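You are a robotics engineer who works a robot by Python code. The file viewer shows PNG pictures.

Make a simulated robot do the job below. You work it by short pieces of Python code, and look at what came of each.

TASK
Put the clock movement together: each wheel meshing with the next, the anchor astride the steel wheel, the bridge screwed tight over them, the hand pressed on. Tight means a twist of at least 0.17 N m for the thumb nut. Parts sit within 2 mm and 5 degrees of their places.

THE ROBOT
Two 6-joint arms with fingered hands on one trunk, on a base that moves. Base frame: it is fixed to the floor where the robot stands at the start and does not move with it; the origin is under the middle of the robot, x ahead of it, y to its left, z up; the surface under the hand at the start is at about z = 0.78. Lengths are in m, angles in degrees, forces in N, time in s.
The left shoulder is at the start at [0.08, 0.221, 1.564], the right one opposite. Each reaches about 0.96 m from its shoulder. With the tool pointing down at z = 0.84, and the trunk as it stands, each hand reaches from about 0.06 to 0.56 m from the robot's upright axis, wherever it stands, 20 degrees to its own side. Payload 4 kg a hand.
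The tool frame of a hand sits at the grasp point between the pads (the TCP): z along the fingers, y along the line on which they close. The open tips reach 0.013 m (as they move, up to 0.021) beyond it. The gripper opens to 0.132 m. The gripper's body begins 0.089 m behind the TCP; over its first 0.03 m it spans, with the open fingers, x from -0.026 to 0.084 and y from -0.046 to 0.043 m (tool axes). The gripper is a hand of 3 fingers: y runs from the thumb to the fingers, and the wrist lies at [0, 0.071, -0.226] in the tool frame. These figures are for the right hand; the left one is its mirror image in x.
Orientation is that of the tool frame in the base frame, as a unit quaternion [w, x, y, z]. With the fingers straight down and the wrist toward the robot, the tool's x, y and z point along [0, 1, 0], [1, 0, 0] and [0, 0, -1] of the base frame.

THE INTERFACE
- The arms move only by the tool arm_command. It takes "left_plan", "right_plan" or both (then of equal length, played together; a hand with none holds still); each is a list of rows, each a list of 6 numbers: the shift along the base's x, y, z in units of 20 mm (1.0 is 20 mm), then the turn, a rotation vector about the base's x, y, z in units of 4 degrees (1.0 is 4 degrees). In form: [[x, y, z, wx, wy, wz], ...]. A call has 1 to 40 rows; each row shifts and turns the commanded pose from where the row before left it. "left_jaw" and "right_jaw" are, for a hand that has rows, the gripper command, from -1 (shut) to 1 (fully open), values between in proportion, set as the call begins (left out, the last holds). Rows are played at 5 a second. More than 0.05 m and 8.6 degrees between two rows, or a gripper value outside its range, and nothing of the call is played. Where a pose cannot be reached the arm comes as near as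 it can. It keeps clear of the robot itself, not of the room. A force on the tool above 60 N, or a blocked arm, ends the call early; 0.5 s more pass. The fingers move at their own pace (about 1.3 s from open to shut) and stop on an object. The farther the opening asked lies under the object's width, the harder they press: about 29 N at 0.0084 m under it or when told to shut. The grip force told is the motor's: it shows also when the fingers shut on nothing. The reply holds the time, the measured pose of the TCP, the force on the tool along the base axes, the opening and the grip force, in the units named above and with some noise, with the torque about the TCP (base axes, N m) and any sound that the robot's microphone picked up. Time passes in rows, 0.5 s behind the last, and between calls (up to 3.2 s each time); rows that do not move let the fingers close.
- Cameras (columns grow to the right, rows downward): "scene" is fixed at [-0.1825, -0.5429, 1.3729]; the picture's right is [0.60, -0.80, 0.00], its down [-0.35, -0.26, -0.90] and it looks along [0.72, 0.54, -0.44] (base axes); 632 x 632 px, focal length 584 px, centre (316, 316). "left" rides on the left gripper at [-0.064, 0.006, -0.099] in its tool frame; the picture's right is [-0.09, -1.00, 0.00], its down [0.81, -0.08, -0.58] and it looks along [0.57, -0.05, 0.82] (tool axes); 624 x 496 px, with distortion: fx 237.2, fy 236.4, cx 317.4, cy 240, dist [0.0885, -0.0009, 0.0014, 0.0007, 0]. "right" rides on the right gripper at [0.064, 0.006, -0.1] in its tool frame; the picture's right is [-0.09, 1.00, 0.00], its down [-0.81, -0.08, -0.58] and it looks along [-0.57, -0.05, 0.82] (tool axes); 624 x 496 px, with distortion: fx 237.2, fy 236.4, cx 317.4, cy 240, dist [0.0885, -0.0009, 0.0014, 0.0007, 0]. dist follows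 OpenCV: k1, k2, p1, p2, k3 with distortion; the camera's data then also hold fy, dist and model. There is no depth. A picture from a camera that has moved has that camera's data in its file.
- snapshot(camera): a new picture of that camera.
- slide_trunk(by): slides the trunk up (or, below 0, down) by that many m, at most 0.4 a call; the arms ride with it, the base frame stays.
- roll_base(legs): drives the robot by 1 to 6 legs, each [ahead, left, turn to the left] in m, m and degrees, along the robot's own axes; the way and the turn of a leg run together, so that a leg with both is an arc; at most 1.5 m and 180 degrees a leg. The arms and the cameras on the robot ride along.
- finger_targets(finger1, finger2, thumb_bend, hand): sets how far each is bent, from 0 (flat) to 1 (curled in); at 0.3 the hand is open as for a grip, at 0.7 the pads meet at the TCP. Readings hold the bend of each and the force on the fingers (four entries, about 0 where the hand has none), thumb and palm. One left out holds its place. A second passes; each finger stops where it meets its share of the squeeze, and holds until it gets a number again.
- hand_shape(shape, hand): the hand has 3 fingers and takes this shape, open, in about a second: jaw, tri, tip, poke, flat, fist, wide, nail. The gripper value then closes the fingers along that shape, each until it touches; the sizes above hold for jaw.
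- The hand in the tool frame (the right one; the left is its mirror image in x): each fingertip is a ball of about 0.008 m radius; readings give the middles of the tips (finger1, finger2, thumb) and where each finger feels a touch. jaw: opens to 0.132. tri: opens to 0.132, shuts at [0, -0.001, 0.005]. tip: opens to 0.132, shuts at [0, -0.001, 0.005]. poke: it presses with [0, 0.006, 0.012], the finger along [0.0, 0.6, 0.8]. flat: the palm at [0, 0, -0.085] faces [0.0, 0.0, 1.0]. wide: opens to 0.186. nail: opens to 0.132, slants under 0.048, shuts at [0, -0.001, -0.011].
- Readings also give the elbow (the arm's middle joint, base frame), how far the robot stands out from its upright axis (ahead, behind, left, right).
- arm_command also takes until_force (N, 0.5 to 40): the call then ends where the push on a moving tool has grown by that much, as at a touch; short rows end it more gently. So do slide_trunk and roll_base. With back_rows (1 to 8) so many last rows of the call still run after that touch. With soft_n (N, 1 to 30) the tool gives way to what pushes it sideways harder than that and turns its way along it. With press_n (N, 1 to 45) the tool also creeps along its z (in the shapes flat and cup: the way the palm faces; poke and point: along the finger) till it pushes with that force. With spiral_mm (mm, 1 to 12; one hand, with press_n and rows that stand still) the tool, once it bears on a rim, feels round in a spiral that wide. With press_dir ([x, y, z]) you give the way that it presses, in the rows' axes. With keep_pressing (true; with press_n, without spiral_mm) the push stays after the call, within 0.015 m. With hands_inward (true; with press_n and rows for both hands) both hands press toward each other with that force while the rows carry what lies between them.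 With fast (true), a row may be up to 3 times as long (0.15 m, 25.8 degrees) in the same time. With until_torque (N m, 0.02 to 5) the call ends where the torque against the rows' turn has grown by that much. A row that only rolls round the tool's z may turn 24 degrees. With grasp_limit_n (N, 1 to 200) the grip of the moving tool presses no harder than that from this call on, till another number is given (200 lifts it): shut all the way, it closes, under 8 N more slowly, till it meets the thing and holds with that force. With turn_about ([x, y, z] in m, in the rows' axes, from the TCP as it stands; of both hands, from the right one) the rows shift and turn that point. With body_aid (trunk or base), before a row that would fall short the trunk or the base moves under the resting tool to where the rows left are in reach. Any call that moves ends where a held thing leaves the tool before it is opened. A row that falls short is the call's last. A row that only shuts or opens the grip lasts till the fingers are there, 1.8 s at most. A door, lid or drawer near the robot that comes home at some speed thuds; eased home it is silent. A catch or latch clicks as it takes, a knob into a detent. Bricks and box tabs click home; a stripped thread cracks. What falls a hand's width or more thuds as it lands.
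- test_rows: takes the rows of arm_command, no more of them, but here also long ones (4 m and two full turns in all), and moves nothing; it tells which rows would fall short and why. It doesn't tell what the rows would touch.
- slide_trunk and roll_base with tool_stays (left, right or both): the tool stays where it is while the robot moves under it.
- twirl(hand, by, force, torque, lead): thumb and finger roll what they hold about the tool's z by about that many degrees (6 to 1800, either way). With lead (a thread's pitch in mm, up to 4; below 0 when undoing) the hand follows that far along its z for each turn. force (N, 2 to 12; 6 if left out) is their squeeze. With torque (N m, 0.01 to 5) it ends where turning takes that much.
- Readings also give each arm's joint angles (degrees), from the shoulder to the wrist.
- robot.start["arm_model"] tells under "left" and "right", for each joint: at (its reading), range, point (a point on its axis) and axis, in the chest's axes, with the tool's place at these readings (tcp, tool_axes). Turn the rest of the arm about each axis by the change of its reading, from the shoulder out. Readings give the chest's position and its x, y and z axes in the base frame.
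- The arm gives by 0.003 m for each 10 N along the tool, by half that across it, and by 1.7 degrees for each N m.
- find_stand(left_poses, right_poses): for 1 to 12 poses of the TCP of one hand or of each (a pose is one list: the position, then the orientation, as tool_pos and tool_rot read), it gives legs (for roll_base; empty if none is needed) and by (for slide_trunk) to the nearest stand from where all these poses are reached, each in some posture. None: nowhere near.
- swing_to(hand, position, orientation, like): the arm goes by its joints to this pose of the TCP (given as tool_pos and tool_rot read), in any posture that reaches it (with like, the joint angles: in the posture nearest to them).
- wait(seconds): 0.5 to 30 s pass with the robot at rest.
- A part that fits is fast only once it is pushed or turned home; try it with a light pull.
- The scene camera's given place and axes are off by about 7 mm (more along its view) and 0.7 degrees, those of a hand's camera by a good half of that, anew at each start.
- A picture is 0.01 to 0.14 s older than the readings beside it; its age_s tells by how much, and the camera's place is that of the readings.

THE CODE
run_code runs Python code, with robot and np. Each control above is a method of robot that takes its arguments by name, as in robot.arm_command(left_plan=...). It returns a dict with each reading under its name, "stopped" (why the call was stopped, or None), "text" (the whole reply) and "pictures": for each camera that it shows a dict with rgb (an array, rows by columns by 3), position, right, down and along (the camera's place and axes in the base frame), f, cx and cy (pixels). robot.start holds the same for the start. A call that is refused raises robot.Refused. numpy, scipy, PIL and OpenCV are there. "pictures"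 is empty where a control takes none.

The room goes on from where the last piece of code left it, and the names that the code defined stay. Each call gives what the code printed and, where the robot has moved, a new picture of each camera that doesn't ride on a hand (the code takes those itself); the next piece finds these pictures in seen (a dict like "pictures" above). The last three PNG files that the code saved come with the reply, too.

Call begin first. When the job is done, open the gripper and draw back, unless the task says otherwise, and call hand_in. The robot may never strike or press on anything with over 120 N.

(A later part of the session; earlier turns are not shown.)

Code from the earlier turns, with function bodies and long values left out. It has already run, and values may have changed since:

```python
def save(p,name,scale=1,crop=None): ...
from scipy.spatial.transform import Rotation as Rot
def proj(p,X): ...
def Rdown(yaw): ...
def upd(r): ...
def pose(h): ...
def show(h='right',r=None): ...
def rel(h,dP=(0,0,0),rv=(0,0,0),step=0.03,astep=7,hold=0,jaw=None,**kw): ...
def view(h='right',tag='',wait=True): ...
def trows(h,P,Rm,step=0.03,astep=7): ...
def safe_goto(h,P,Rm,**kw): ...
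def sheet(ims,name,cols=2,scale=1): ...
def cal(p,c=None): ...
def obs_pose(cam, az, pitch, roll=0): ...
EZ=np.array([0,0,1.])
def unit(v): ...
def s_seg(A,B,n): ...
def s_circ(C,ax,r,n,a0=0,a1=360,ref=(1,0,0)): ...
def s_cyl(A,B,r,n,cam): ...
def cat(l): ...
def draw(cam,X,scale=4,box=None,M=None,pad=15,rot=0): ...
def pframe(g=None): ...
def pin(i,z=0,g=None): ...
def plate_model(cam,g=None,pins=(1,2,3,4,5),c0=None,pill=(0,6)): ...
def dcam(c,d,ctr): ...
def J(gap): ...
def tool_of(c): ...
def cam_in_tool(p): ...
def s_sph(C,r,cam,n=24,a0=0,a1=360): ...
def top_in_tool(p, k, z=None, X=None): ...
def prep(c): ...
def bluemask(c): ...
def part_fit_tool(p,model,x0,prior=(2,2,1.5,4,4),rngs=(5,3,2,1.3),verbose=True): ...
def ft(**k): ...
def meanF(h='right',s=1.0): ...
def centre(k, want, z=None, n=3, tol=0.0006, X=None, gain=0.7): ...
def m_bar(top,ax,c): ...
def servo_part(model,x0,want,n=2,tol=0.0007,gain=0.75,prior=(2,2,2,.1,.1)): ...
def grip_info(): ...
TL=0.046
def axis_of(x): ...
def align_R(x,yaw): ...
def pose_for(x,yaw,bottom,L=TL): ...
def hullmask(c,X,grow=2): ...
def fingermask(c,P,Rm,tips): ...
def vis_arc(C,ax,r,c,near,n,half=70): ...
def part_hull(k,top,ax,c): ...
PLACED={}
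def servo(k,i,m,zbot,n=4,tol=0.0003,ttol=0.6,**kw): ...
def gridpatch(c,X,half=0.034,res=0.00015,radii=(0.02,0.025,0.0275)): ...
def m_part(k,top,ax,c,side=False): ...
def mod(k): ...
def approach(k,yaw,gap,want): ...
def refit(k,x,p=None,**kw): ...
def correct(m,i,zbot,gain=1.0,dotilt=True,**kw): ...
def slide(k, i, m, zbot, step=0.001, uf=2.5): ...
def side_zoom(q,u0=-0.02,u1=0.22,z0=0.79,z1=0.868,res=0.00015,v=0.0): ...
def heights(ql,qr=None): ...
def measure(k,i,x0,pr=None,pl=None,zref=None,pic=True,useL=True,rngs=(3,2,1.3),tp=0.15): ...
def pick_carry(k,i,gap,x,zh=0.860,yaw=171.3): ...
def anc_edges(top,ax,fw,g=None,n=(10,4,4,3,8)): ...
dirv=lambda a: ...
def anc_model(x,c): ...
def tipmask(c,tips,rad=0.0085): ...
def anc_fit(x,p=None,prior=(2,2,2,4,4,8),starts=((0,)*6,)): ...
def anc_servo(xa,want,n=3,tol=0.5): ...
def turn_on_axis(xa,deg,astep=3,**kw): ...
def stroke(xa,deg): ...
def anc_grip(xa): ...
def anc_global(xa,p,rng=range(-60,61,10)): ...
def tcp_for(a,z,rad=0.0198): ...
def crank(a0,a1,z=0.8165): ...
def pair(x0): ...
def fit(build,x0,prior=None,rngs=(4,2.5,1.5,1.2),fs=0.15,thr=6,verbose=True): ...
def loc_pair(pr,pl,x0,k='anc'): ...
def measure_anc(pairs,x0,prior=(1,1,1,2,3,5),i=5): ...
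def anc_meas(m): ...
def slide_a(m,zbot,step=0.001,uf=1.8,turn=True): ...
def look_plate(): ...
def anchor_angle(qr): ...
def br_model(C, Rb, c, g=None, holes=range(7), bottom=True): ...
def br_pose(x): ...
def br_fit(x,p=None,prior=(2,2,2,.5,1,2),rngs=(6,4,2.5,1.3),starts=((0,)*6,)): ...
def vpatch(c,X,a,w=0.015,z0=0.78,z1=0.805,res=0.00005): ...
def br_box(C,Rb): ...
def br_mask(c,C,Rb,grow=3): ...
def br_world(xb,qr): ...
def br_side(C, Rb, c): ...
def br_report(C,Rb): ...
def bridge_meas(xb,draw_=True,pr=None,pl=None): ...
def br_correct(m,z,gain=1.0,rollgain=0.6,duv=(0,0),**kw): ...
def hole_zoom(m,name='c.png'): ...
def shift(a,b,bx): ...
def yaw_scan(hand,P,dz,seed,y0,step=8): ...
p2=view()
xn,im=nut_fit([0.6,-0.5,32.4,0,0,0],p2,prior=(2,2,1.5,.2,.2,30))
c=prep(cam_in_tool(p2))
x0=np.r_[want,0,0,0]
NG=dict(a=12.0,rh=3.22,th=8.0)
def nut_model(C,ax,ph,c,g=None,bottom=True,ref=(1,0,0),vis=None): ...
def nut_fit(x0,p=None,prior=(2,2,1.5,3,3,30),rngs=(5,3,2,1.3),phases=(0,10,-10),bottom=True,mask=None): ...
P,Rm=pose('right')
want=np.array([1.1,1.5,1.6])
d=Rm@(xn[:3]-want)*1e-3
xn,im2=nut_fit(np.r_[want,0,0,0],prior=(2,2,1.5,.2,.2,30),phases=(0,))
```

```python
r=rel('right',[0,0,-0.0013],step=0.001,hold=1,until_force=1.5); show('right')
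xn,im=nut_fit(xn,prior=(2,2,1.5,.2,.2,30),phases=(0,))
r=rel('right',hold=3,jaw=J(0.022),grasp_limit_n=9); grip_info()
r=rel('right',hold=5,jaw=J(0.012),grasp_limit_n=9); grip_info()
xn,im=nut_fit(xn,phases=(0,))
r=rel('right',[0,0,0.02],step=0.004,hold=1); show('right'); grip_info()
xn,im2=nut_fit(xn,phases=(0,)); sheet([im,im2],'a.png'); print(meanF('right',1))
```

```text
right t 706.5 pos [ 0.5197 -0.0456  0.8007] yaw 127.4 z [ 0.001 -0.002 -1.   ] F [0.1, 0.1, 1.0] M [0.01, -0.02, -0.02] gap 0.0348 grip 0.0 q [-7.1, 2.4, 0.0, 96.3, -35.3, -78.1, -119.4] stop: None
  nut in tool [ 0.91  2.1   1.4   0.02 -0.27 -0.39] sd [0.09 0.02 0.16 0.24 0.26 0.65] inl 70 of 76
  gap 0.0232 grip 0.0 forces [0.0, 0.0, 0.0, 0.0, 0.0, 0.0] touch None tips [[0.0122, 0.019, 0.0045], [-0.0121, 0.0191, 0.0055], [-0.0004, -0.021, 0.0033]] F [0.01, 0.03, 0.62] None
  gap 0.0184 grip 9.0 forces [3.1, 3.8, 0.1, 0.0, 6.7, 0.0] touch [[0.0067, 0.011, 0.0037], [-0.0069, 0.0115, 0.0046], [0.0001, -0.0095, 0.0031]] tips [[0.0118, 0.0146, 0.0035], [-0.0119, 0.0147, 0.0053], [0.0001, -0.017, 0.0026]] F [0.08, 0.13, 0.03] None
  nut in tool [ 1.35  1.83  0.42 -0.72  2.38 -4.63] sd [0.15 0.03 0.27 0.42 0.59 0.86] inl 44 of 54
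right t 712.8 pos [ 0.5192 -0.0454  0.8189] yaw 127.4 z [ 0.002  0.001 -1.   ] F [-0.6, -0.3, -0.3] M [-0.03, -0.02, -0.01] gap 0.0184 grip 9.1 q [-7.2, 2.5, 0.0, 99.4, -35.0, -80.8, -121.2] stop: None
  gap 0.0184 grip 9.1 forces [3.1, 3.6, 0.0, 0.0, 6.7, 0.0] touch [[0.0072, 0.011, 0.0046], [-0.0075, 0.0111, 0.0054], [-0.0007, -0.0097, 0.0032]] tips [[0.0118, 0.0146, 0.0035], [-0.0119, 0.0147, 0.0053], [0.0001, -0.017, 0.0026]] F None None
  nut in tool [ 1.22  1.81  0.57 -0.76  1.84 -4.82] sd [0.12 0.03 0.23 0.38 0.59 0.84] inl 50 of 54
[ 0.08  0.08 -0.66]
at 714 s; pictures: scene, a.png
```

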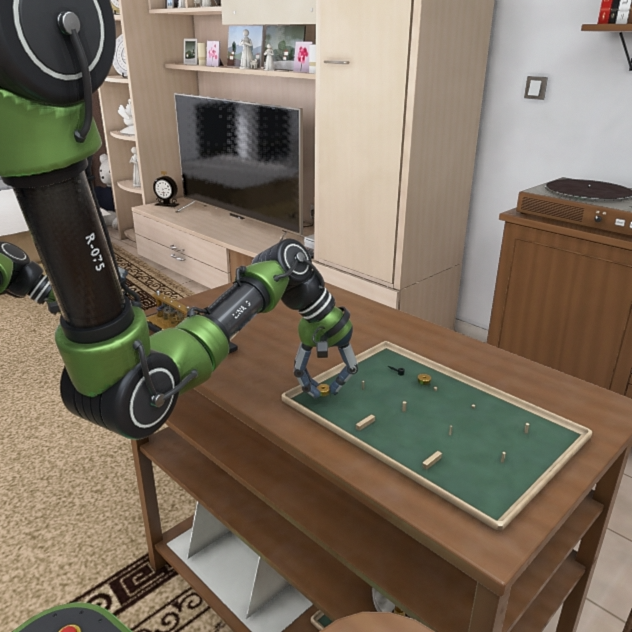

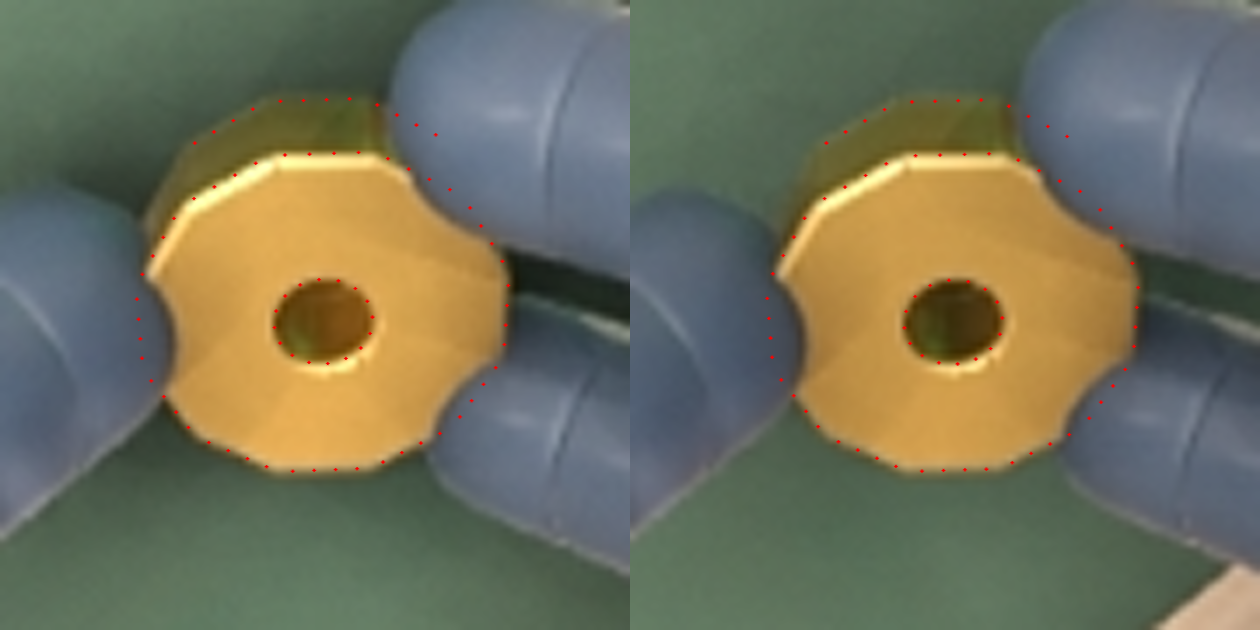

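```python
r=safe_goto('right',[0.525,0.0,0.90],Rdown(135),step=0.015,astep=4)
PLo,RLo=obs_pose([0.365,0.385,0.872],-42,0,90); print(PLo)
print(trows('left',PLo,RLo)[:150])
r=safe_goto('left',PLo,RLo,step=0.012,astep=3,jaw=J(0.05),hold=1); show('left')
r=safe_goto('right',[0.535,0.16,0.91],Rdown(170),step=0.015,astep=4); show('right')
r=safe_goto('right',pin(0,0.897),Rdown(192),step=0.012,astep=4); show('right'); grip_info()
pr=view(); pl=view('left',wait=False); xn,im=nut_fit(xn,pr,phases=(0,))
save(pr,'a.png',1.6); save(np.rot90(pl['rgb'],-1).copy(),'b.png',1.8)
```

```text
[0.4814 0.3663 0.866 ]
every row is in reach
left fingertips at the last pose, as now bent (base frame): [[0.478, 0.354, 0.91], [0.494, 0.372, 0.91], [0.485, 0.364, 0.823]]
left t 719.1 pos [0.4815 0.366  0.8673] yaw -111.0 z [ 0.743 -0.67  -0.001] F [-0.2, 0.6, 0.1] M [0.01, -0.01, -0.01] gap 0.0505 grip 0.0 q [26.0, -17.1, 0.0, 99.1, 50.7, -68.3, -81.9] stop: None
right t 721.9 pos [0.5359 0.1622 0.9125] yaw 170.2 z [ 0.002  0.004 -1.   ] F [0.0, -0.5, -0.2] M [0.0, -0.02, 0.02] gap 0.0178 grip 9.5 q [-29.1, 11.6, 0.0, 103.4, -24.5, -82.5, -145.3] stop: None
right t 724.1 pos [0.5364 0.2488 0.8966] yaw -167.9 z [-0.002  0.001 -1.   ] F [0.5, 0.3, 0.0] M [-0.05, 0.01, -0.02] gap 0.0178 grip 8.5 q [-35.4, 16.1, 0.0, 94.6, -15.9, -74.0, -157.5] stop: None
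  gap 0.0178 grip 8.5 forces [2.9, 4.9, 0.1, 0.0, 7.0, 0.0] touch [[0.0068, 0.0099, 0.0048], [-0.0074, 0.0102, 0.0056], [0.0003, -0.0097, 0.0031]] tips [[0.0126, 0.0149, 0.0049], [-0.0119, 0.0147, 0.0053], [0.0001, -0.017, 0.0026]] F None None
Traceback (most recent call last):
  File "code117", line 18, in nut_fit
    y,sd,M=fit(b,xs,prior,rngs,verbose=False); s=((np.abs(((proj(c,b(y)[0][1])-M[0][0])*M[0][1]).sum(1))<0.25)&M[0][2]).sum()
           ~~~^^^^^^^^^^^^^^^^^^^^^^^^^^^^^^^
  File "code80", line 10, in fit
    r=least_squares(f,x,x_scale='jac',max_nfev=25); x=r.x
  File "code80", line 8, in f
    e=raw(y); e=np.sign(e)*s*np.sqrt(np.log1p((e/s)**2))
  File "code80", line 6, in raw
    def raw(y): return np.concatenate([((np.atleast_2d(proj(c,X))-u)*n).sum(1)[k] for (c,X,T),(u,n,k) in zip(build(y),M)])
                                         ~~~~~~~~~~~~~~~~~~~~~~~~^~
ValueError: operands could not be broadcast together with shapes (80,2) (76,2)
at 725 s; pictures: scene
```

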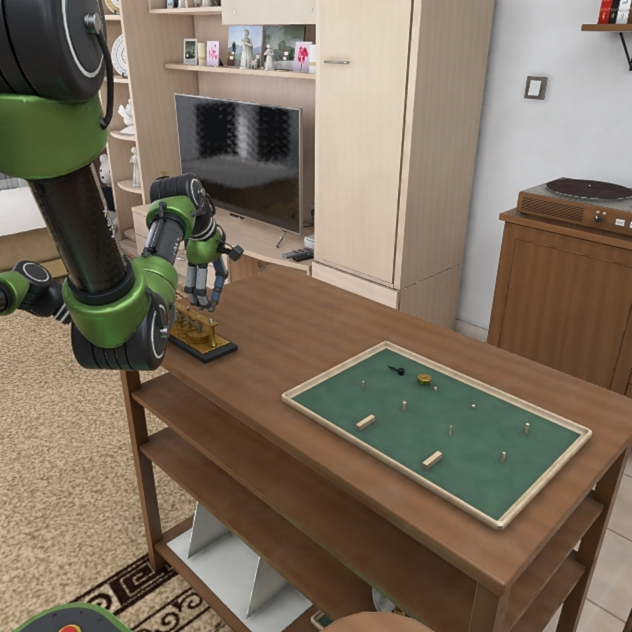

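```python
def nut_model(C,ax,ph,c,g=None,bottom=True,ref=(1,0,0),vis=None):
    g=g or NG; e1=unit(np.array(ref)-ax*(ax@np.array(ref))); e2=np.cross(ax,e1); R=g['a']*1e-3/np.cos(np.radians(15)); l=[]
    Vx=[C+R*(np.cos(t)*e1+np.sin(t)*e2) for t in np.radians(ph+15+30*np.arange(13))]
    Cv,phv=(C,ph) if vis is None else vis; w=unit(c['position']-Cv); f1=np.array(ref,float); f2=np.cross(EZ*np.sign(ax[2]),f1)
    for k in range(12):
        A,B=Vx[k],Vx[k+1]; A,B=A+(B-A)*0.12,B-(B-A)*0.12; t=np.radians(phv+30*(k+1)); N=np.cos(t)*f1+np.sin(t)*f2
        l.append(s_seg(A,B,4))
        if bottom and w@N>0.3: l.append(s_seg(A-ax*g['th']*1e-3,B-ax*g['th']*1e-3,4))
    l.append(s_circ(C,ax,g['rh']*1e-3,16))
    return cat(l)
xn,im=nut_fit(xn,pr,phases=(0,))
save(pr,'a.png',1.6); save(np.rot90(pl['rgb'],-1).copy(),'b.png',1.8)
```

```text
nut in tool [ 1.7   1.61  0.28  0.57  3.42 -6.73] sd [0.13 0.04 0.24 0.41 0.69 0.93] inl 44 of 55
at 725 s; pictures: a.png, b.png
```

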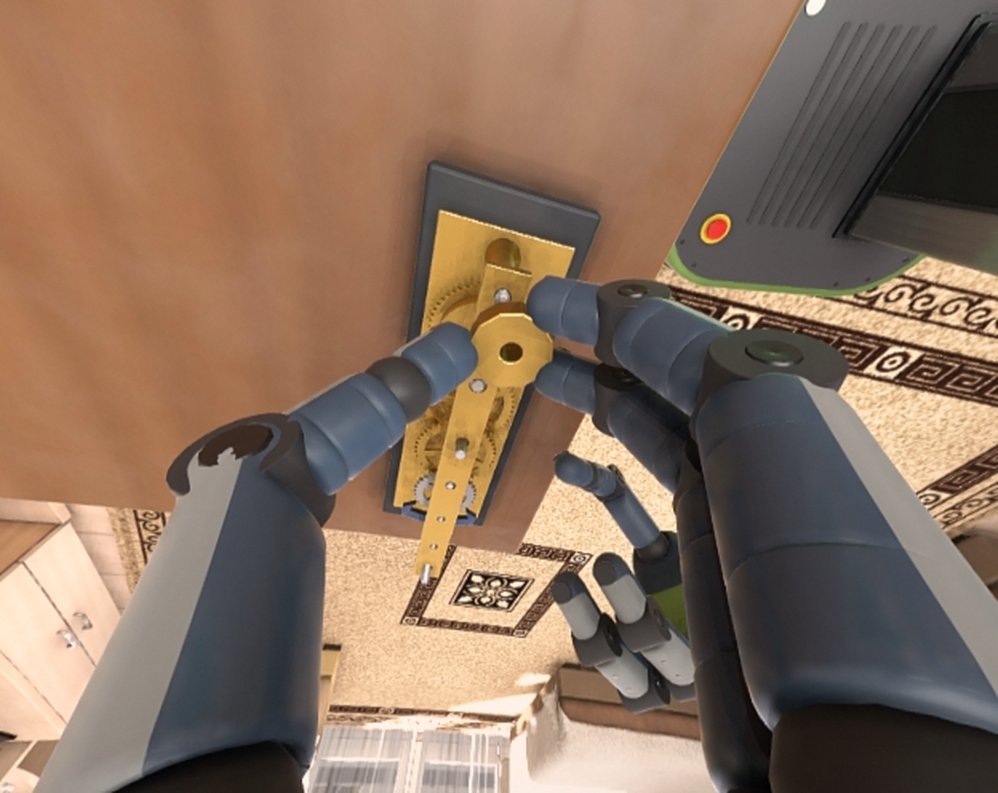

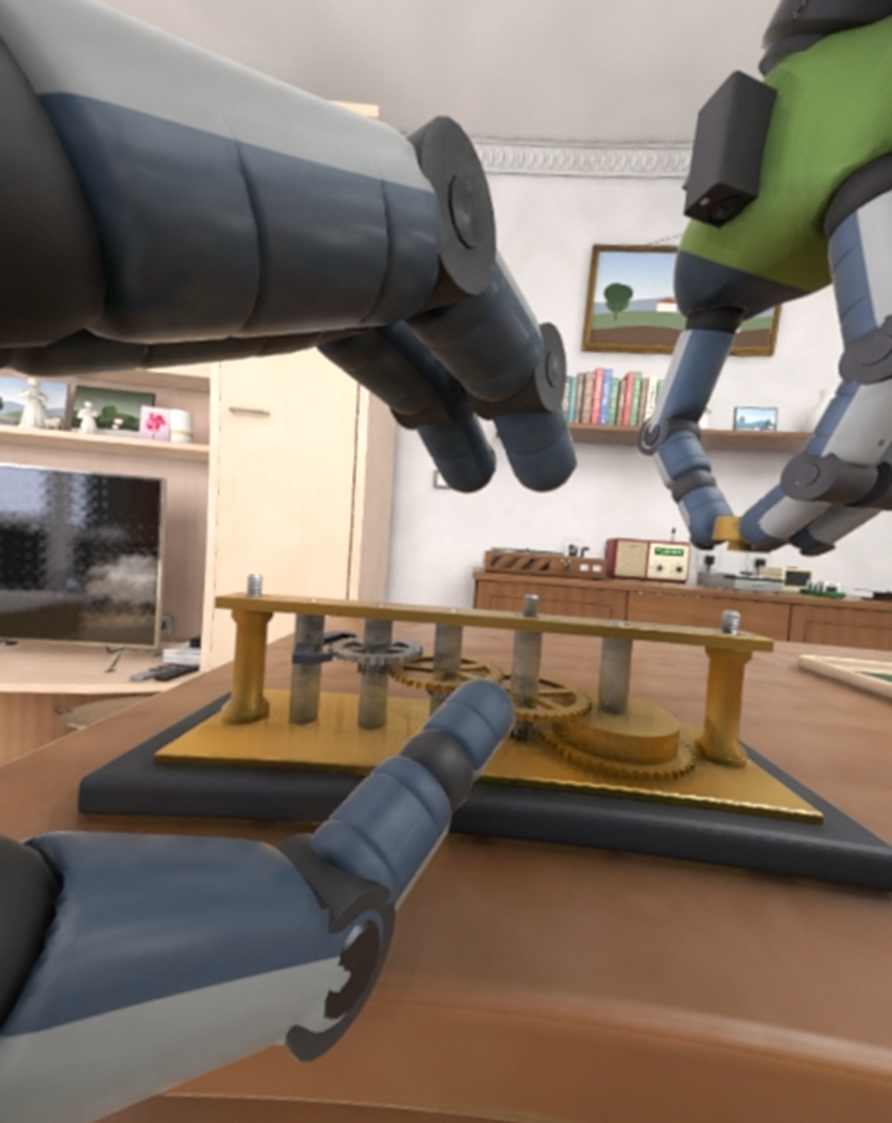

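```python
def asm_br():
    O,U,V=pframe(); return O+U*0.1+EZ*0.849,np.stack([U,V,EZ],1)
NUTS={}   # stud -> top z
def nut_hull(c,C,ax,grow=2):
    return hullmask(c,np.r_[s_circ(C,ax,0.0126,24)[0],s_circ(C-ax*0.008,ax,0.0126,24)[0],s_circ(C-ax*0.0125,ax,0.0075,12)[0]],grow)
def loc_asm(p,extra=None,prior=None,verbose=True,x0=None):
    c=prep(cal(p)); C,Rb=asm_br(); m=bluemask(c); O,U,V=pframe()
    if p['hand']=='left' and c['position'][2]<0.92: pass
    if extra is not None: m|=extra
    for j,z in NUTS.items(): m|=nut_hull(c,pin(j,z),EZ)
    mb=m.copy(); m=m|br_mask(c,C,Rb,2); m0=m.copy()
    for kk,j in PLACED.items(): m|=part_hull(kk,pin(j,0.797+TL),EZ,c)
    top=c['position'][2]>0.92
    X,T=plate_model(c,pins=(),pill=())
    Xp,Tp=cat([s_cyl(pin(j,0.807),pin(j,0.834),0.00593,8,c) for j in (0,6)]+([] if top else [s_cyl(pin(j,0.834),pin(j,0.841),0.00595,4,c) for j in (1,2,3,4,5)]))
    if top: Xb,Tb=br_model(C,Rb,c,holes=(1,3,4,5))
    else: Xb,Tb=br_side(C,Rb,c)
    l=[s_cyl(pin(j,0.8505),pin(j,0.857),r_,5,c) for j,r_ in ((0,0.0029),(6,0.0029),(2,0.0029)) if j not in NUTS and not top]
    if l: Xb,Tb=cat([(Xb,Tb)]+l)
    cs=[dict(c,mask=m),dict(c,mask=m0),dict(c,mask=mb)]; Xs=[(X,T),(Xp,Tp),(Xb,Tb)]
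    b=lambda x:[(dcam(q,x,c['P']),*XT) for q,XT in zip(cs,Xs)]
    x,sd,M=fit(b,np.zeros(6) if x0 is None else x0,prior or ((1,1,.7,.06,.06,.3) if top else (1,1,.7,.15,.15,.3)),(5,3,2,1.2),verbose=verbose); q=dcam(c,x,c['P'])
    if verbose: print('  ',p['hand'],'d',x.round(2),'sd',sd.round(2))
    q['d']=x; q['X']=np.concatenate([XT[0][k[2]] for XT,k in zip(Xs,M)])
    return q
def nut_world(xn,qr):
    P,Rm=tool_of(qr); return P+Rm@xn[:3]*1e-3,Rm@unit([np.radians(xn[3]),np.radians(xn[4]),-1])
def nut_meas(xn,j,pr=None,pl=None,left=True):
    pr=pr or view(); xn,im=nut_fit(xn,pr,phases=(0,)); c=prep(cal(pr))
    qr=loc_asm(pr,nut_hull(c,*nut_world(xn,c)),verbose=False); C,ax=nut_world(xn,qr); B=C-ax*0.012
    print('  right d',qr['d'].round(2),' nut top z %.2f'%(C[2]*1e3),'bottom-stud xy',((B-pin(j,0))[:2]*1e3).round(2),'tilt',np.degrees(ax[:2]).round(2))
    o=dict(xn=xn,qr=qr,C=C,ax=ax,B=B,im=im)
    ims=[draw(qr,qr['X'],4,tuple((proj(qr,pin(j,0.85))[[0,1,0,1]]+[-75,-95,75,55]).astype(int).clip(0,None)))]
    if left:
        pl=pl or view('left',wait=False); ql=loc_asm(pl,verbose=False); o['ql']=ql; print('  left d',ql['d'].round(2))
        Xn=np.r_[s_circ(C,ax,0.0122,24)[0],s_circ(B,ax,0.007,16)[0]]
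        uv=proj(ql,(pin(j,0.849)+C)/2); ims.append(draw(ql,np.r_[ql['X'],Xn],6,tuple((uv[[0,1,0,1]]+[-50,-50,50,50]).astype(int).clip(0,None)),rot=-1))
    sheet(ims,'a.png'); return o
mn=nut_meas(xn,0,pr,pl); xn=mn['xn']
save(draw(mn['ql'],mn['ql']['X'],3,rot=-1),'b.png')
```

```text
nut in tool [ 1.67  1.61  0.34  0.41  3.6  -5.68] sd [0.12 0.04 0.23 0.41 0.66 0.89] inl 46 of 55
  right d [ 1.18 -0.41  0.51 -0.03  0.17 -0.09]  nut top z 897.48 bottom-stud xy [-1.7  -3.23] tilt [-3.19 -1.21]
  left d [ 0.5  -1.25  1.09  0.18  0.66  0.25]
at 725 s; pictures: a.png, b.png
```

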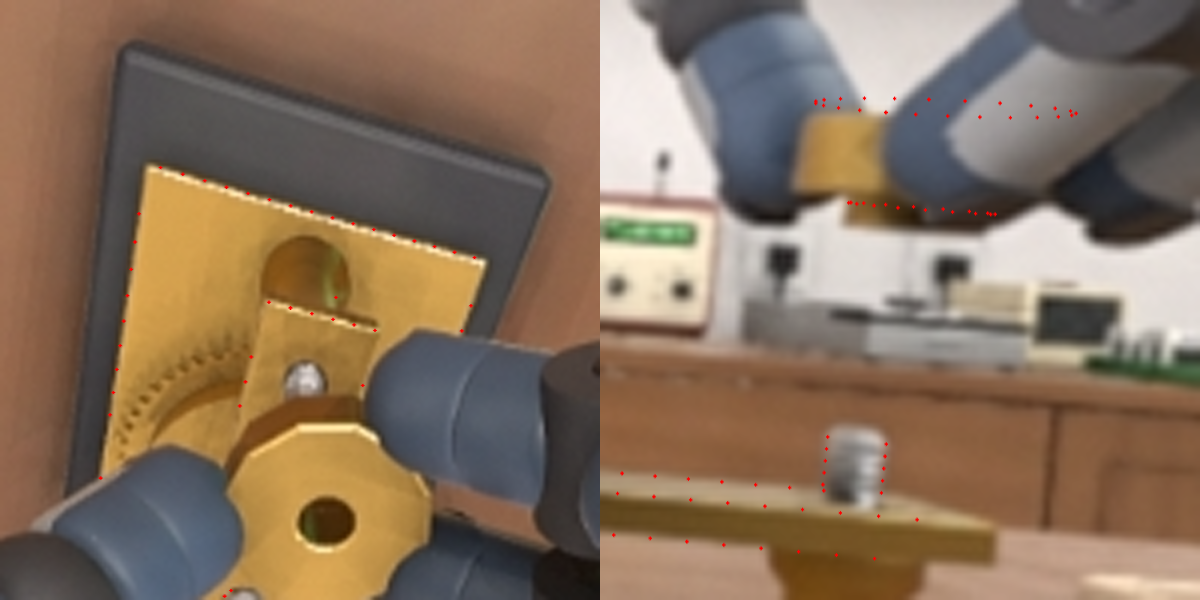

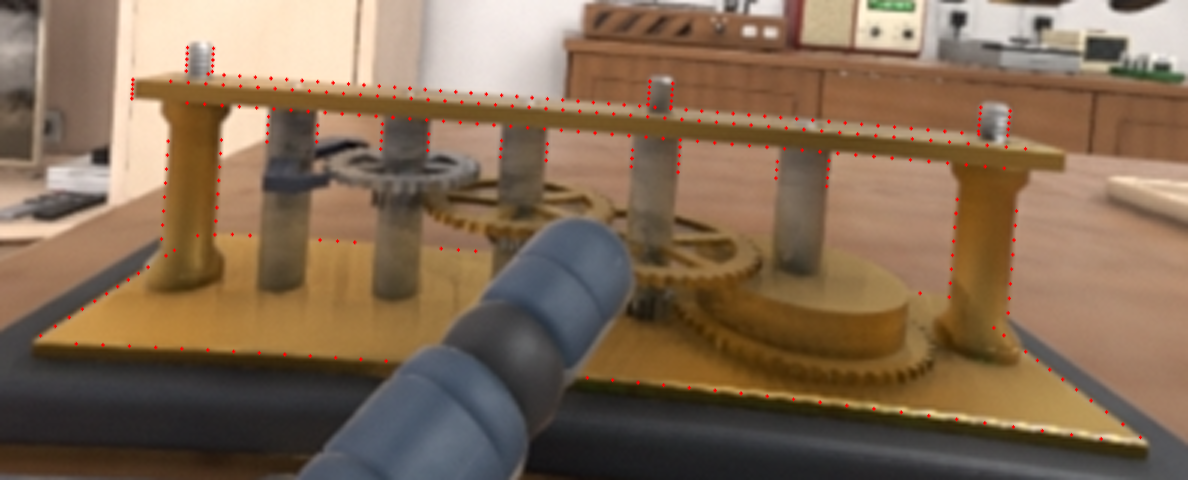

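```python
NG.update(a=12.12,th=8.4); NH=0.0127
def nut_meas(xn,j,pr=None,pl=None,left=True):
    pr=pr or view(); xn,im=nut_fit(xn,pr,phases=(0,)); c=prep(cal(pr))
    qr=loc_asm(pr,nut_hull(c,*nut_world(xn,c)),verbose=False); C,ax=nut_world(xn,qr); B=C-ax*NH
    print('  right d',qr['d'].round(2),' nut top z %.2f'%(C[2]*1e3),'bottom-stud xy',((B-pin(j,0))[:2]*1e3).round(2),'tilt',np.degrees(ax[:2]).round(2))
    o=dict(xn=xn,qr=qr,C=C,ax=ax,B=B,im=im)
    ims=[draw(qr,qr['X'],4,tuple((proj(qr,pin(j,0.85))[[0,1,0,1]]+[-75,-95,75,55]).astype(int).clip(0,None)))]
    if left:
        pl=pl or view('left',wait=False); cl=prep(cal(pl)); ql=loc_asm(pl,nut_hull(cl,C,ax),verbose=False); o['ql']=ql; print('  left d',ql['d'].round(2))
        Xn=np.r_[s_circ(C,ax,0.0122,24)[0],s_circ(B,ax,0.0068,16)[0]]
        uv=proj(ql,(pin(j,0.849)+C)/2); ims.append(draw(ql,np.r_[ql['X'],Xn],8,tuple((uv[[0,1,0,1]]+[-40,-38,40,37]).astype(int).clip(0,None)),rot=-1))
    sheet(ims,'a.png'); return o
def nut_correct(o,j,zbot,gain=1.0,tg=1.0,**kw):
    v=np.cross(o['ax'],EZ)*tg; P,Rm=tool_of(o['qr']); b2=P+Rot.from_rotvec(v).as_matrix()@(o['B']-P); want=pin(j,zbot); d=want-b2
    d[:2]-=(1-gain)*(want-o['B'])[:2]; kw.setdefault('step',0.004)
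    r=rel('right',d,np.degrees(v),astep=1.5,**kw)
    if r['stopped']: print(r['stopped'])
    return r
mn=nut_meas(xn,0,pr,pl); xn=mn['xn']
r=nut_correct(mn,0,0.8635,tg=0.9,hold=1); show('right'); grip_info()
mn=nut_meas(xn,0); xn=mn['xn']
```

```text
nut in tool [ 0.94  1.57  1.56  1.17  3.3  -6.46] sd [0.12 0.04 0.23 0.4  0.69 0.9 ] inl 44 of 55
  right d [ 1.2  -0.39  0.51 -0.03  0.17 -0.09]  nut top z 896.25 bottom-stud xy [-1.86 -2.33] tilt [-2.74 -1.89]
  left d [ 0.5  -1.25  1.09  0.18  0.66  0.25]
right t 726.4 pos [0.539  0.2524 0.8769] yaw -168.0 z [-0.044 -0.026 -0.999] F [-0.6, 0.1, -1.6] M [-0.01, 0.0, 0.01] gap 0.0178 grip 8.8 q [-35.4, 17.7, 0.0, 89.2, -15.9, -73.1, -157.2] stop: None
  gap 0.0178 grip 8.8 forces [3.2, 4.7, 0.1, 0.0, 7.3, 0.0] touch [[0.0071, 0.0103, 0.0052], [-0.0082, 0.01, 0.0041], [-0.0003, -0.0104, 0.0023]] tips [[0.0117, 0.0141, 0.0048], [-0.0119, 0.0147, 0.0053], [0.0001, -0.017, 0.0026]] F None None
  nut in tool [ 0.27  1.51  2.7   2.83  1.9  -5.24] sd [0.11 0.04 0.22 0.39 0.7  0.82] inl 45 of 55
  right d [-0.28 -1.4   0.9  -0.07  0.19 -0.03]  nut top z 874.22 bottom-stud xy [-0.59  1.  ] tilt [ 1.4  -1.59]
  left d [ 0.65 -1.17  1.07  0.2   0.76  0.21]
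at 727 s; pictures: scene, a.png
```

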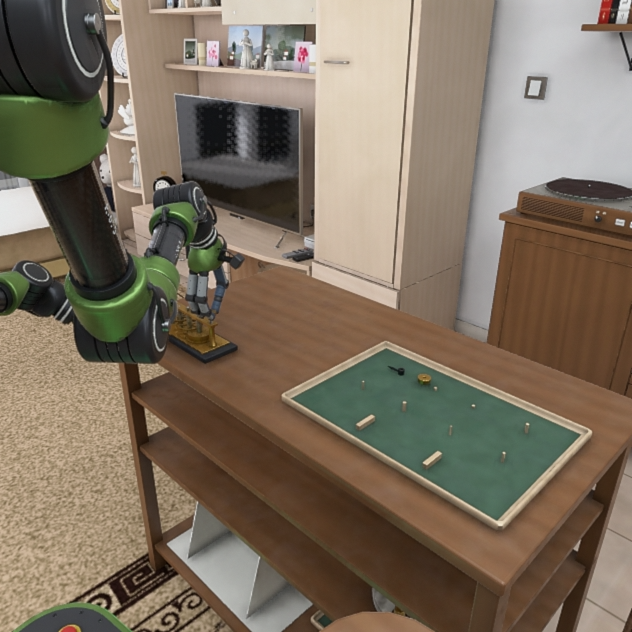

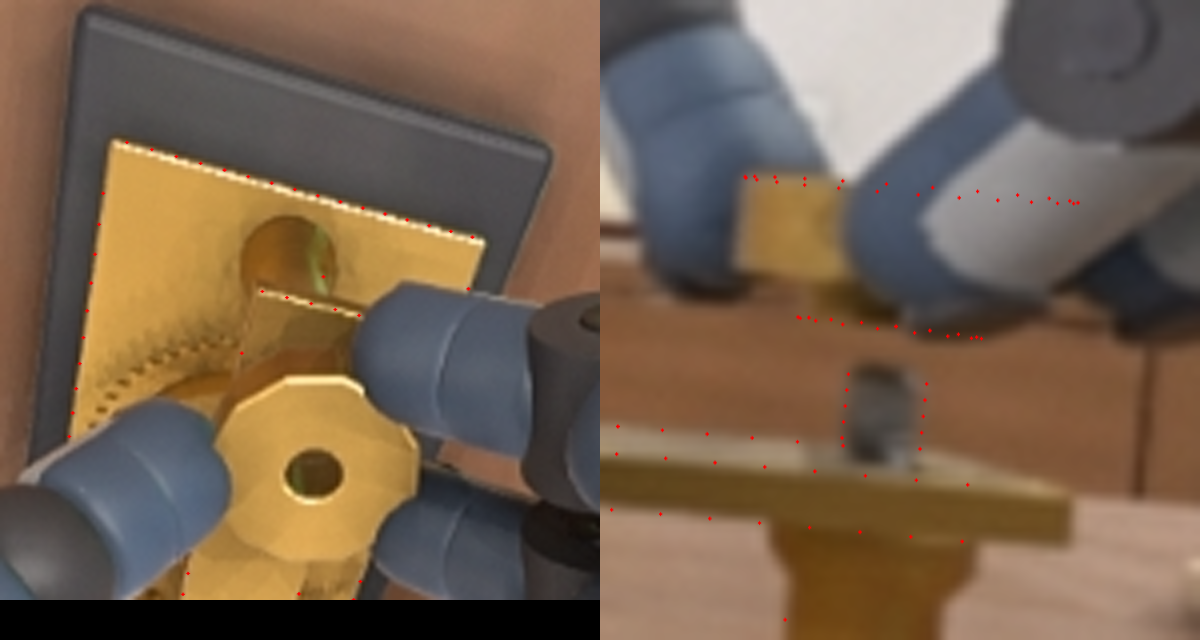

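```python
r=rel('right',[0.0005,-0.0005,-0.001],step=0.001,hold=1); show('right')
r=rel('right',[0,0,-0.007],step=0.0007,hold=1,until_force=1.5); show('right'); grip_info()
mn=nut_meas(np.array([0.9,1.55,1.8,1,3,-6.]),0); print(meanF('right',1))
```

```text
right t 727.9 pos [0.539  0.251  0.8762] yaw -168.0 z [-0.044 -0.026 -0.999] F [0.6, 0.3, -0.9] M [0.0, -0.02, -0.01] gap 0.0178 grip 9.0 q [-35.4, 17.7, 0.0, 89.0, -15.9, -73.0, -157.3] stop: None
right t 730.2 pos [0.5392 0.2514 0.8689] yaw -168.0 z [-0.044 -0.026 -0.999] F [-0.4, -0.4, -0.9] M [-0.03, 0.02, 0.01] gap 0.0168 grip 9.1 q [-35.4, 17.5, 0.0, 88.2, -16.0, -72.0, -156.9] stop: None
  gap 0.0168 grip 9.1 forces [3.6, 4.7, 0.0, 0.0, 7.5, 0.0] touch [[0.0067, 0.0099, 0.0051], [-0.0083, 0.01, 0.0056], [-0.0002, -0.0109, 0.005]] tips [[0.0117, 0.0141, 0.0048], [-0.0115, 0.0141, 0.0041], [0.0007, -0.0175, 0.0051]] F None None
  nut in tool [ 0.38  1.08  2.73  3.51  0.18 -6.28] sd [0.12 0.04 0.23 0.39 0.69 0.79] inl 45 of 54
  right d [-0.32 -1.05  1.08 -0.07  0.08 -0.09]  nut top z 866.76 bottom-stud xy [-0.11  1.02] tilt [ 3.15 -1.81]
  left d [ 0.63 -1.25  1.06  0.21  0.75  0.27]
[ 0.01 -0.27 -0.74]
at 732 s; pictures: scene, a.png
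```

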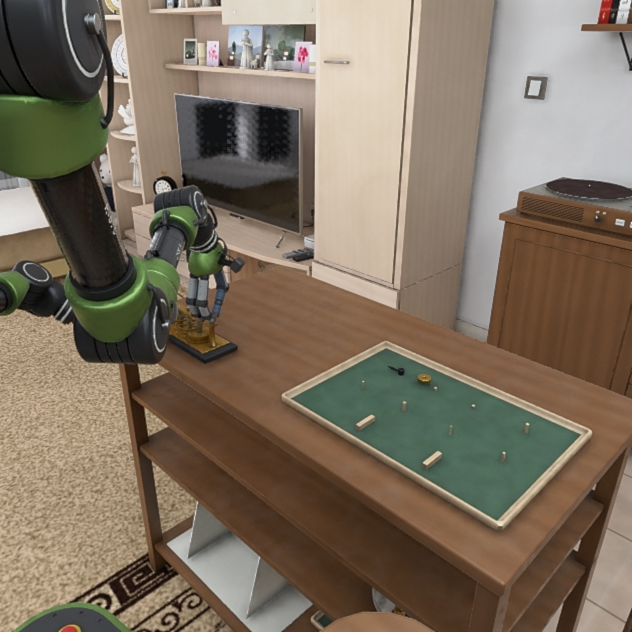

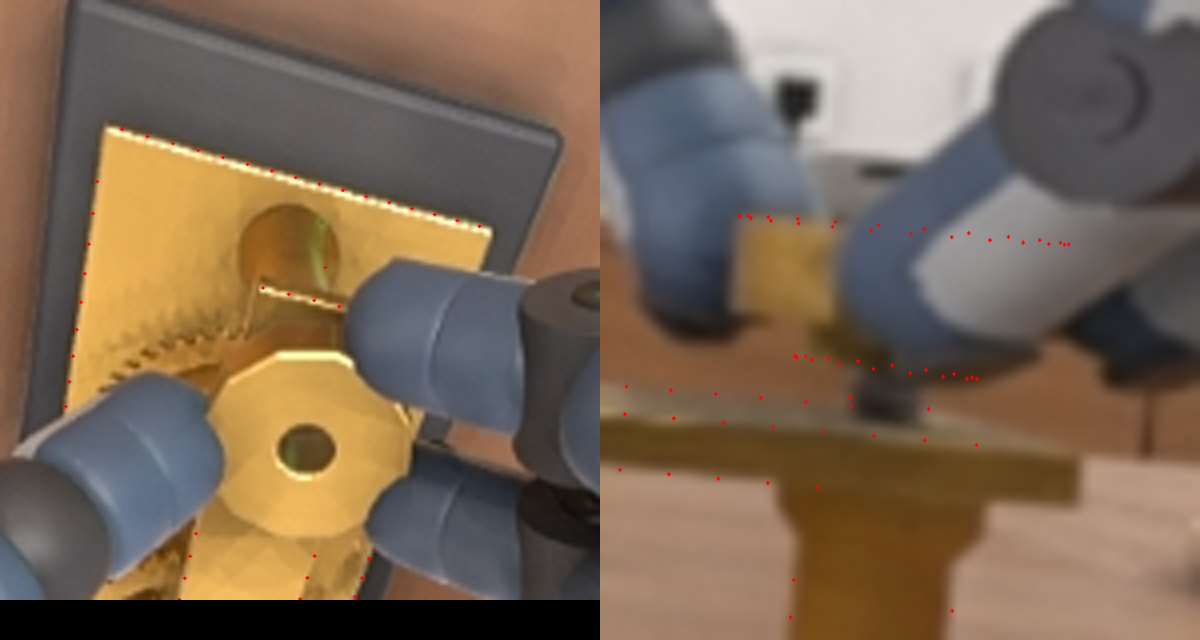

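```python
P,Rm=pose('right'); v=np.degrees(np.cross(Rm[:,2],-EZ))*0.8; piv=(Rm@np.array([0.0009,0.0013,0.012])).tolist()
r=rel('right',[0,0,0],v,astep=0.7,turn_about=piv,hold=1); show('right'); print(meanF('right',0.6))
r=rel('right',[0,0,-0.004],step=0.0007,hold=1,until_force=1.5); show('right'); grip_info()
mn=nut_meas(np.array([0.9,1.3,1.8,1,1,-6.]),0); print(meanF('right',1))
```

```text
right t 732.9 pos [0.5407 0.2524 0.8691] yaw -168.1 z [-0.008 -0.007 -1.   ] F [-1.0, 1.2, -2.7] M [-0.01, -0.04, -0.01] gap 0.0168 grip 8.8 q [-35.4, 15.9, 0.0, 89.9, -16.4, -69.8, -156.3] stop: None
[-0.93  0.6  -2.49]
right t 734.8 pos [0.5407 0.2523 0.869 ] yaw -168.1 z [-0.008 -0.007 -1.   ] F [-0.4, 2.5, -1.6] M [-0.01, -0.03, 0.0] gap 0.0169 grip 9.3 q [-35.4, 15.9, 0.0, 90.0, -16.3, -69.8, -156.4] stop: stopped in row 4 (right hand): the force on the tool changed by as much as was asked; the commanded pose now lies on the row's line, as far along as the tool got
  gap 0.0169 grip 9.3 forces [3.4, 4.6, 0.0, 0.0, 7.0, 0.0] touch [[0.0071, 0.0104, 0.0052], [-0.0081, 0.0108, 0.0052], [0.0, -0.0101, 0.0039]] tips [[0.0117, 0.0141, 0.0048], [-0.0116, 0.0152, 0.0048], [0.0007, -0.0175, 0.0051]] F None stopped in row 4 (right hand): the force on the tool changed by as much as was asked; the commanded pose now lies on the row's line, as far along as the tool got
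  nut in tool [-0.08  1.44  3.31  1.54  0.75 -5.74] sd [0.13 0.04 0.25 0.4  0.66 0.86] inl 44 of 54
  right d [-0.53 -1.16  0.24 -0.11  0.22 -0.  ]  nut top z 865.39 bottom-stud xy [-0.02  0.86] tilt [ 0.18 -1.3 ]
  left d [ 0.49 -1.41  0.94  0.2   0.6   0.32]
[-0.17  1.8  -1.75]
at 736 s; pictures: scene, a.png
```

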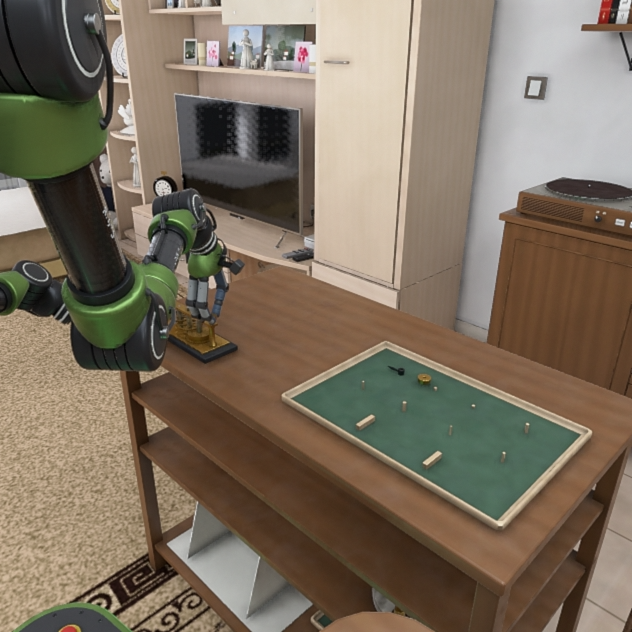

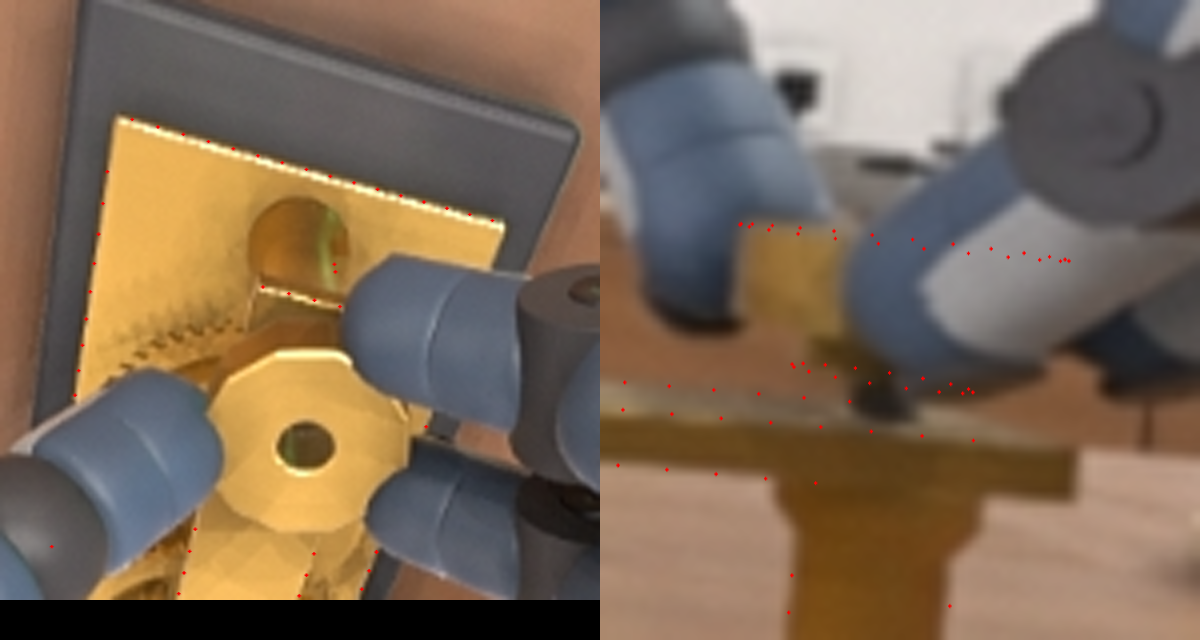

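```python
def FM(s=0.6,h='right'):
    r=upd(robot.wait(seconds=s)); return np.array(r[h+'_mean force']),np.array(r[h+'_moment'])
r=rel('right',[0,0.0006,-0.0004],hold=1); print(FM())
PIV=np.array([0.0005,0.0014,0.0])
for k in range(3):
    P,Rm=pose('right')
    r=rel('right',[0,0,-0.00015],[0,0,-29],astep=5,turn_about=(Rm@PIV).tolist(),until_torque=0.12); show('right'); print(FM(),r['right_finger forces'])
    if r['stopped']: break
print(r['text'][:1500])
mn=nut_meas(np.array([0.5,1.3,2.5,1,1,-6.]),0)
```

```text
(array([-0.27,  1.85, -0.36]), array([ 0.03,  0.01, -0.01]))
right t 739.0 pos [0.5394 0.2508 0.8681] yaw 163.2 z [-0.005 -0.004 -1.   ] F [-0.7, 0.4, -0.9] M [0.01, 0.03, 0.0] gap 0.0169 grip 9.2 q [-38.5, 19.2, 0.0, 85.0, -32.9, -81.1, -126.7] stop: None
(array([-0.39,  1.07, -1.59]), array([-0.03, -0.02,  0.01])) [4.3, 4.7, 0.1, 0.2, 6.4, 0.1]
right t 741.4 pos [0.5397 0.2506 0.8679] yaw 134.0 z [-0.008 -0.001 -1.   ] F [-2.1, -0.5, -0.1] M [0.05, 0.0, 0.05] gap 0.0172 grip 9.1 q [-39.7, 24.5, 0.0, 76.8, -40.6, -96.4, -101.2] stop: None
(array([-2.63,  0.  , -0.19]), array([0.01, 0.02, 0.05])) [5.8, 4.2, 0.0, 0.0, 6.1, 0.0]
right t 743.6 pos [0.5369 0.2517 0.8682] yaw 104.8 z [-0.004  0.003 -1.   ] F [-3.2, 1.0, 0.5] M [0.06, 0.03, 0.02] gap 0.0173 grip 8.9 q [-39.1, 30.3, 0.0, 67.5, -39.5, -111.8, -76.6] stop: None
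(array([-3.11,  0.74, -0.42]), array([0.06, 0.01, 0.05])) [6.0, 4.4, 0.1, 0.1, 6.3, 0.1]
time: 743.6
left_tool_pos: [0.4807, 0.3671, 0.8657]
left_tool_rot: [0.645, 0.647, 0.286, 0.288]
left_wrist_force: [0.1, -0.6, -0.3]
left_moment: [0.0, 0.01, 0.0]
left_finger_gap: 0.0505
left_grasp_force: 0.0
left_shape: jaw
left_bend: [0.55, 0.55, 0.55]
left_finger forces: [0.0, 0.0, 0.0, 0.0, 0.1, 0.1]
left_fingertips: [[-0.0117, 0.033, 0.0052], [0.0119, 0.0329, 0.0054], [0.0002, -0.0337, 0.0043]]
left_joint angles: [25.9, -17.2, 0.0, 99.3, 50.6, -68.3, -81.7]
left_elbow: [0.0129, 0.3869, 1.0159]
right_tool_pos: [0.5369, 0.2517, 0.8682]
right_tool_rot: [-0.002, -0.129, 0.992, 0.002]
right_wrist_force: [-3.2, 1.0, 0.5]
right_moment: [0.06, 0.03, 0.02]
right_finger_gap: 0.0173
right_grasp_force: 8.9
right_shape: jaw
right_bend: [0.66, 0.66, 0.64]
right_finger forces: [6.0, 4.4, 0.1, 0.1, 6.3, 0.1]
right_fingertips: [[0.0123, 0.0151, 0.0045], [-0.0116, 0.0152, 0.0048], [-0.0002, -0.017, 0.0028]]
right_touch: [[0.0068, 0.0105, 0.0045], [-0.008, 0.0113, 0.005], [0.0001, -0.0096, 0.0027]]
right_joint angles: [-39.1, 30.3, 0.0, 67.5, -39.5, -111.8, -76.6]
right_elbow: [0.2506, 0.1152, 1.0834]
right joints allow a turn about the tool's z of: [0.0, -100.0]
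trunk travel left (down, up): [-0.638, 0.202]
robot x, y, heading: [0.0047, 0.1965, -0.1]
stands out: [0.586, 0.29, 0.387, 0.343]
chest position: [0.0019, 0.1781, 1.3879]
chest axes: [[1.0, -0.0003, -0.0015], [0.0003, 0.9999, 0.0147], [0.0015, -0.0147, 0.9999]]
  nut in tool [ 0.64  2.09  2.52  0.87  0.05 -4.73] sd [0.16 0.04 0.29 0.44 0.67 0.82] inl 42 of 54
  right d [ 1.09 -0.64 -1.27 -0.02 -0.01 -0.12]  nut top z 865.33 bottom-stud xy [0.27 0.01] tilt [-0.58 -0.42]
  left d [ 0.11 -1.3   1.53  0.19  0.7   0.32]
at 745 s; pictures: scene, a.png
```

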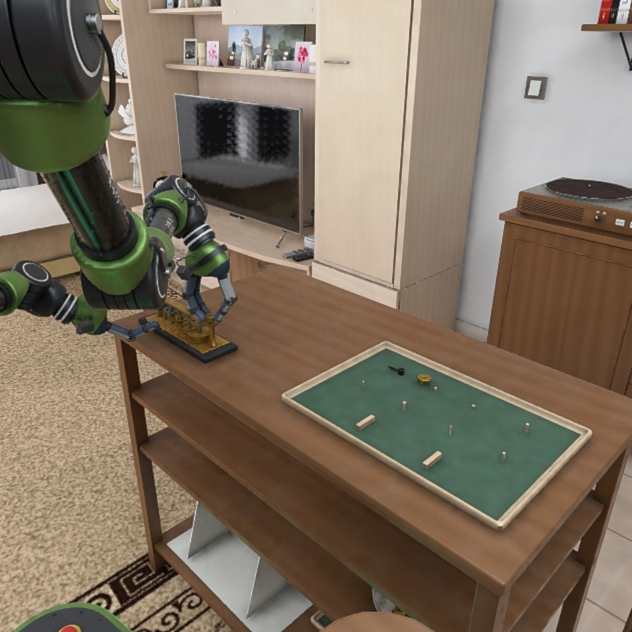

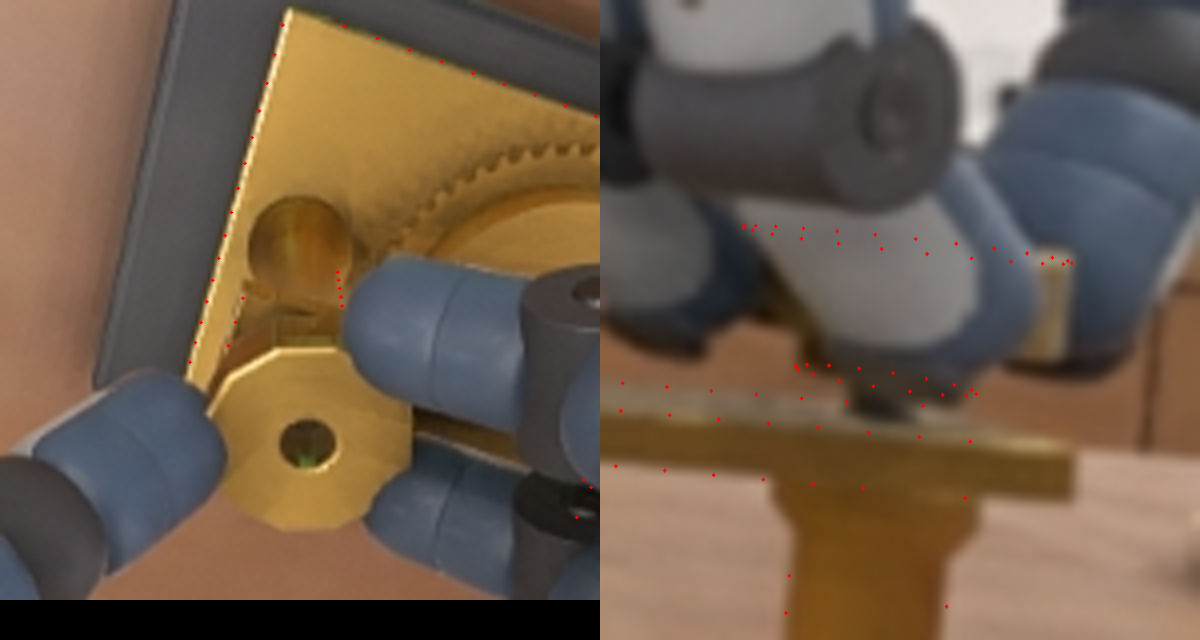

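```python
r=rel('right',[-0.0005,0.0001,0],hold=1); print(FM())
r=rel('right',hold=4,jaw=J(0.034)); grip_info()
xn,im=nut_fit(mn['xn'],phases=(0,))
P,Rm=pose('right'); r=rel('right',[0,0,0],[0,0,91],astep=7,turn_about=(Rm@PIV).tolist(),until_force=3); show('right')
mn=nut_meas(np.array([0.5,1.5,2.5,0,0,-5.]),0)
def nut_side(ql,j,z0):
    # nut's height from the side: disc's top and bottom edges and its sides
    c=dict(ql,mask=bluemask(ql))
    def b(x):
        C=pin(j,x[0]*1e-3)
        return [(c,*cat([vis_arc(C,EZ,0.0122,c,c['position'][2]<z0,14,70),vis_arc(C-EZ*x[1]*1e-3,EZ,0.0122,c,c['position'][2]>z0-0.008,14,70)]))]
    x,sd,M=fit(b,[z0*1e3,8.5],[2,1],(3,2,1.2),verbose=False); print('  nut top %.2f disc %.2f'%tuple(x),sd.round(2),M[0][2].sum()); return x
nut_side(mn['ql'],0,0.866)
```

```text
(array([-2.83,  0.65, -0.85]), array([0.01, 0.05, 0.  ]))
  gap 0.0331 grip 0.0 forces [0.0, 0.0, 0.0, 0.0, 0.1, 0.0] touch None tips [[0.0118, 0.0253, 0.005], [-0.0125, 0.0255, 0.0063], [0.0, -0.0263, 0.0034]] F [-0.49, 0.12, -0.02] None
  nut in tool [ 0.89  2.29  1.81  0.79 -0.3  -4.43] sd [0.12 0.03 0.22 0.4  0.45 0.67] inl 63 of 71
right t 752.2 pos [0.5381 0.2532 0.8682] yaw -163.9 z [-0.007 -0.012 -1.   ] F [-0.3, 0.6, -0.8] M [0.03, -0.03, 0.01] gap 0.0331 grip 0.0 q [-35.2, 15.8, 0.0, 90.0, -14.0, -68.9, -160.7] stop: None
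  nut in tool [ 0.94  1.3   2.24  1.65  0.67 -5.81] sd [0.1  0.03 0.19 0.34 0.45 0.63] inl 70 of 74
  right d [ 0.13 -1.01  0.76 -0.05  0.12 -0.04]  nut top z 865.78 bottom-stud xy [-0.07  0.55] tilt [ 0.32 -0.98]
  left d [ 0.07 -1.31  1.55  0.21  0.68  0.35]
  nut top 864.34 disc 7.82 [0.11 0.14] 18
at 753 s; pictures: scene, a.png
```

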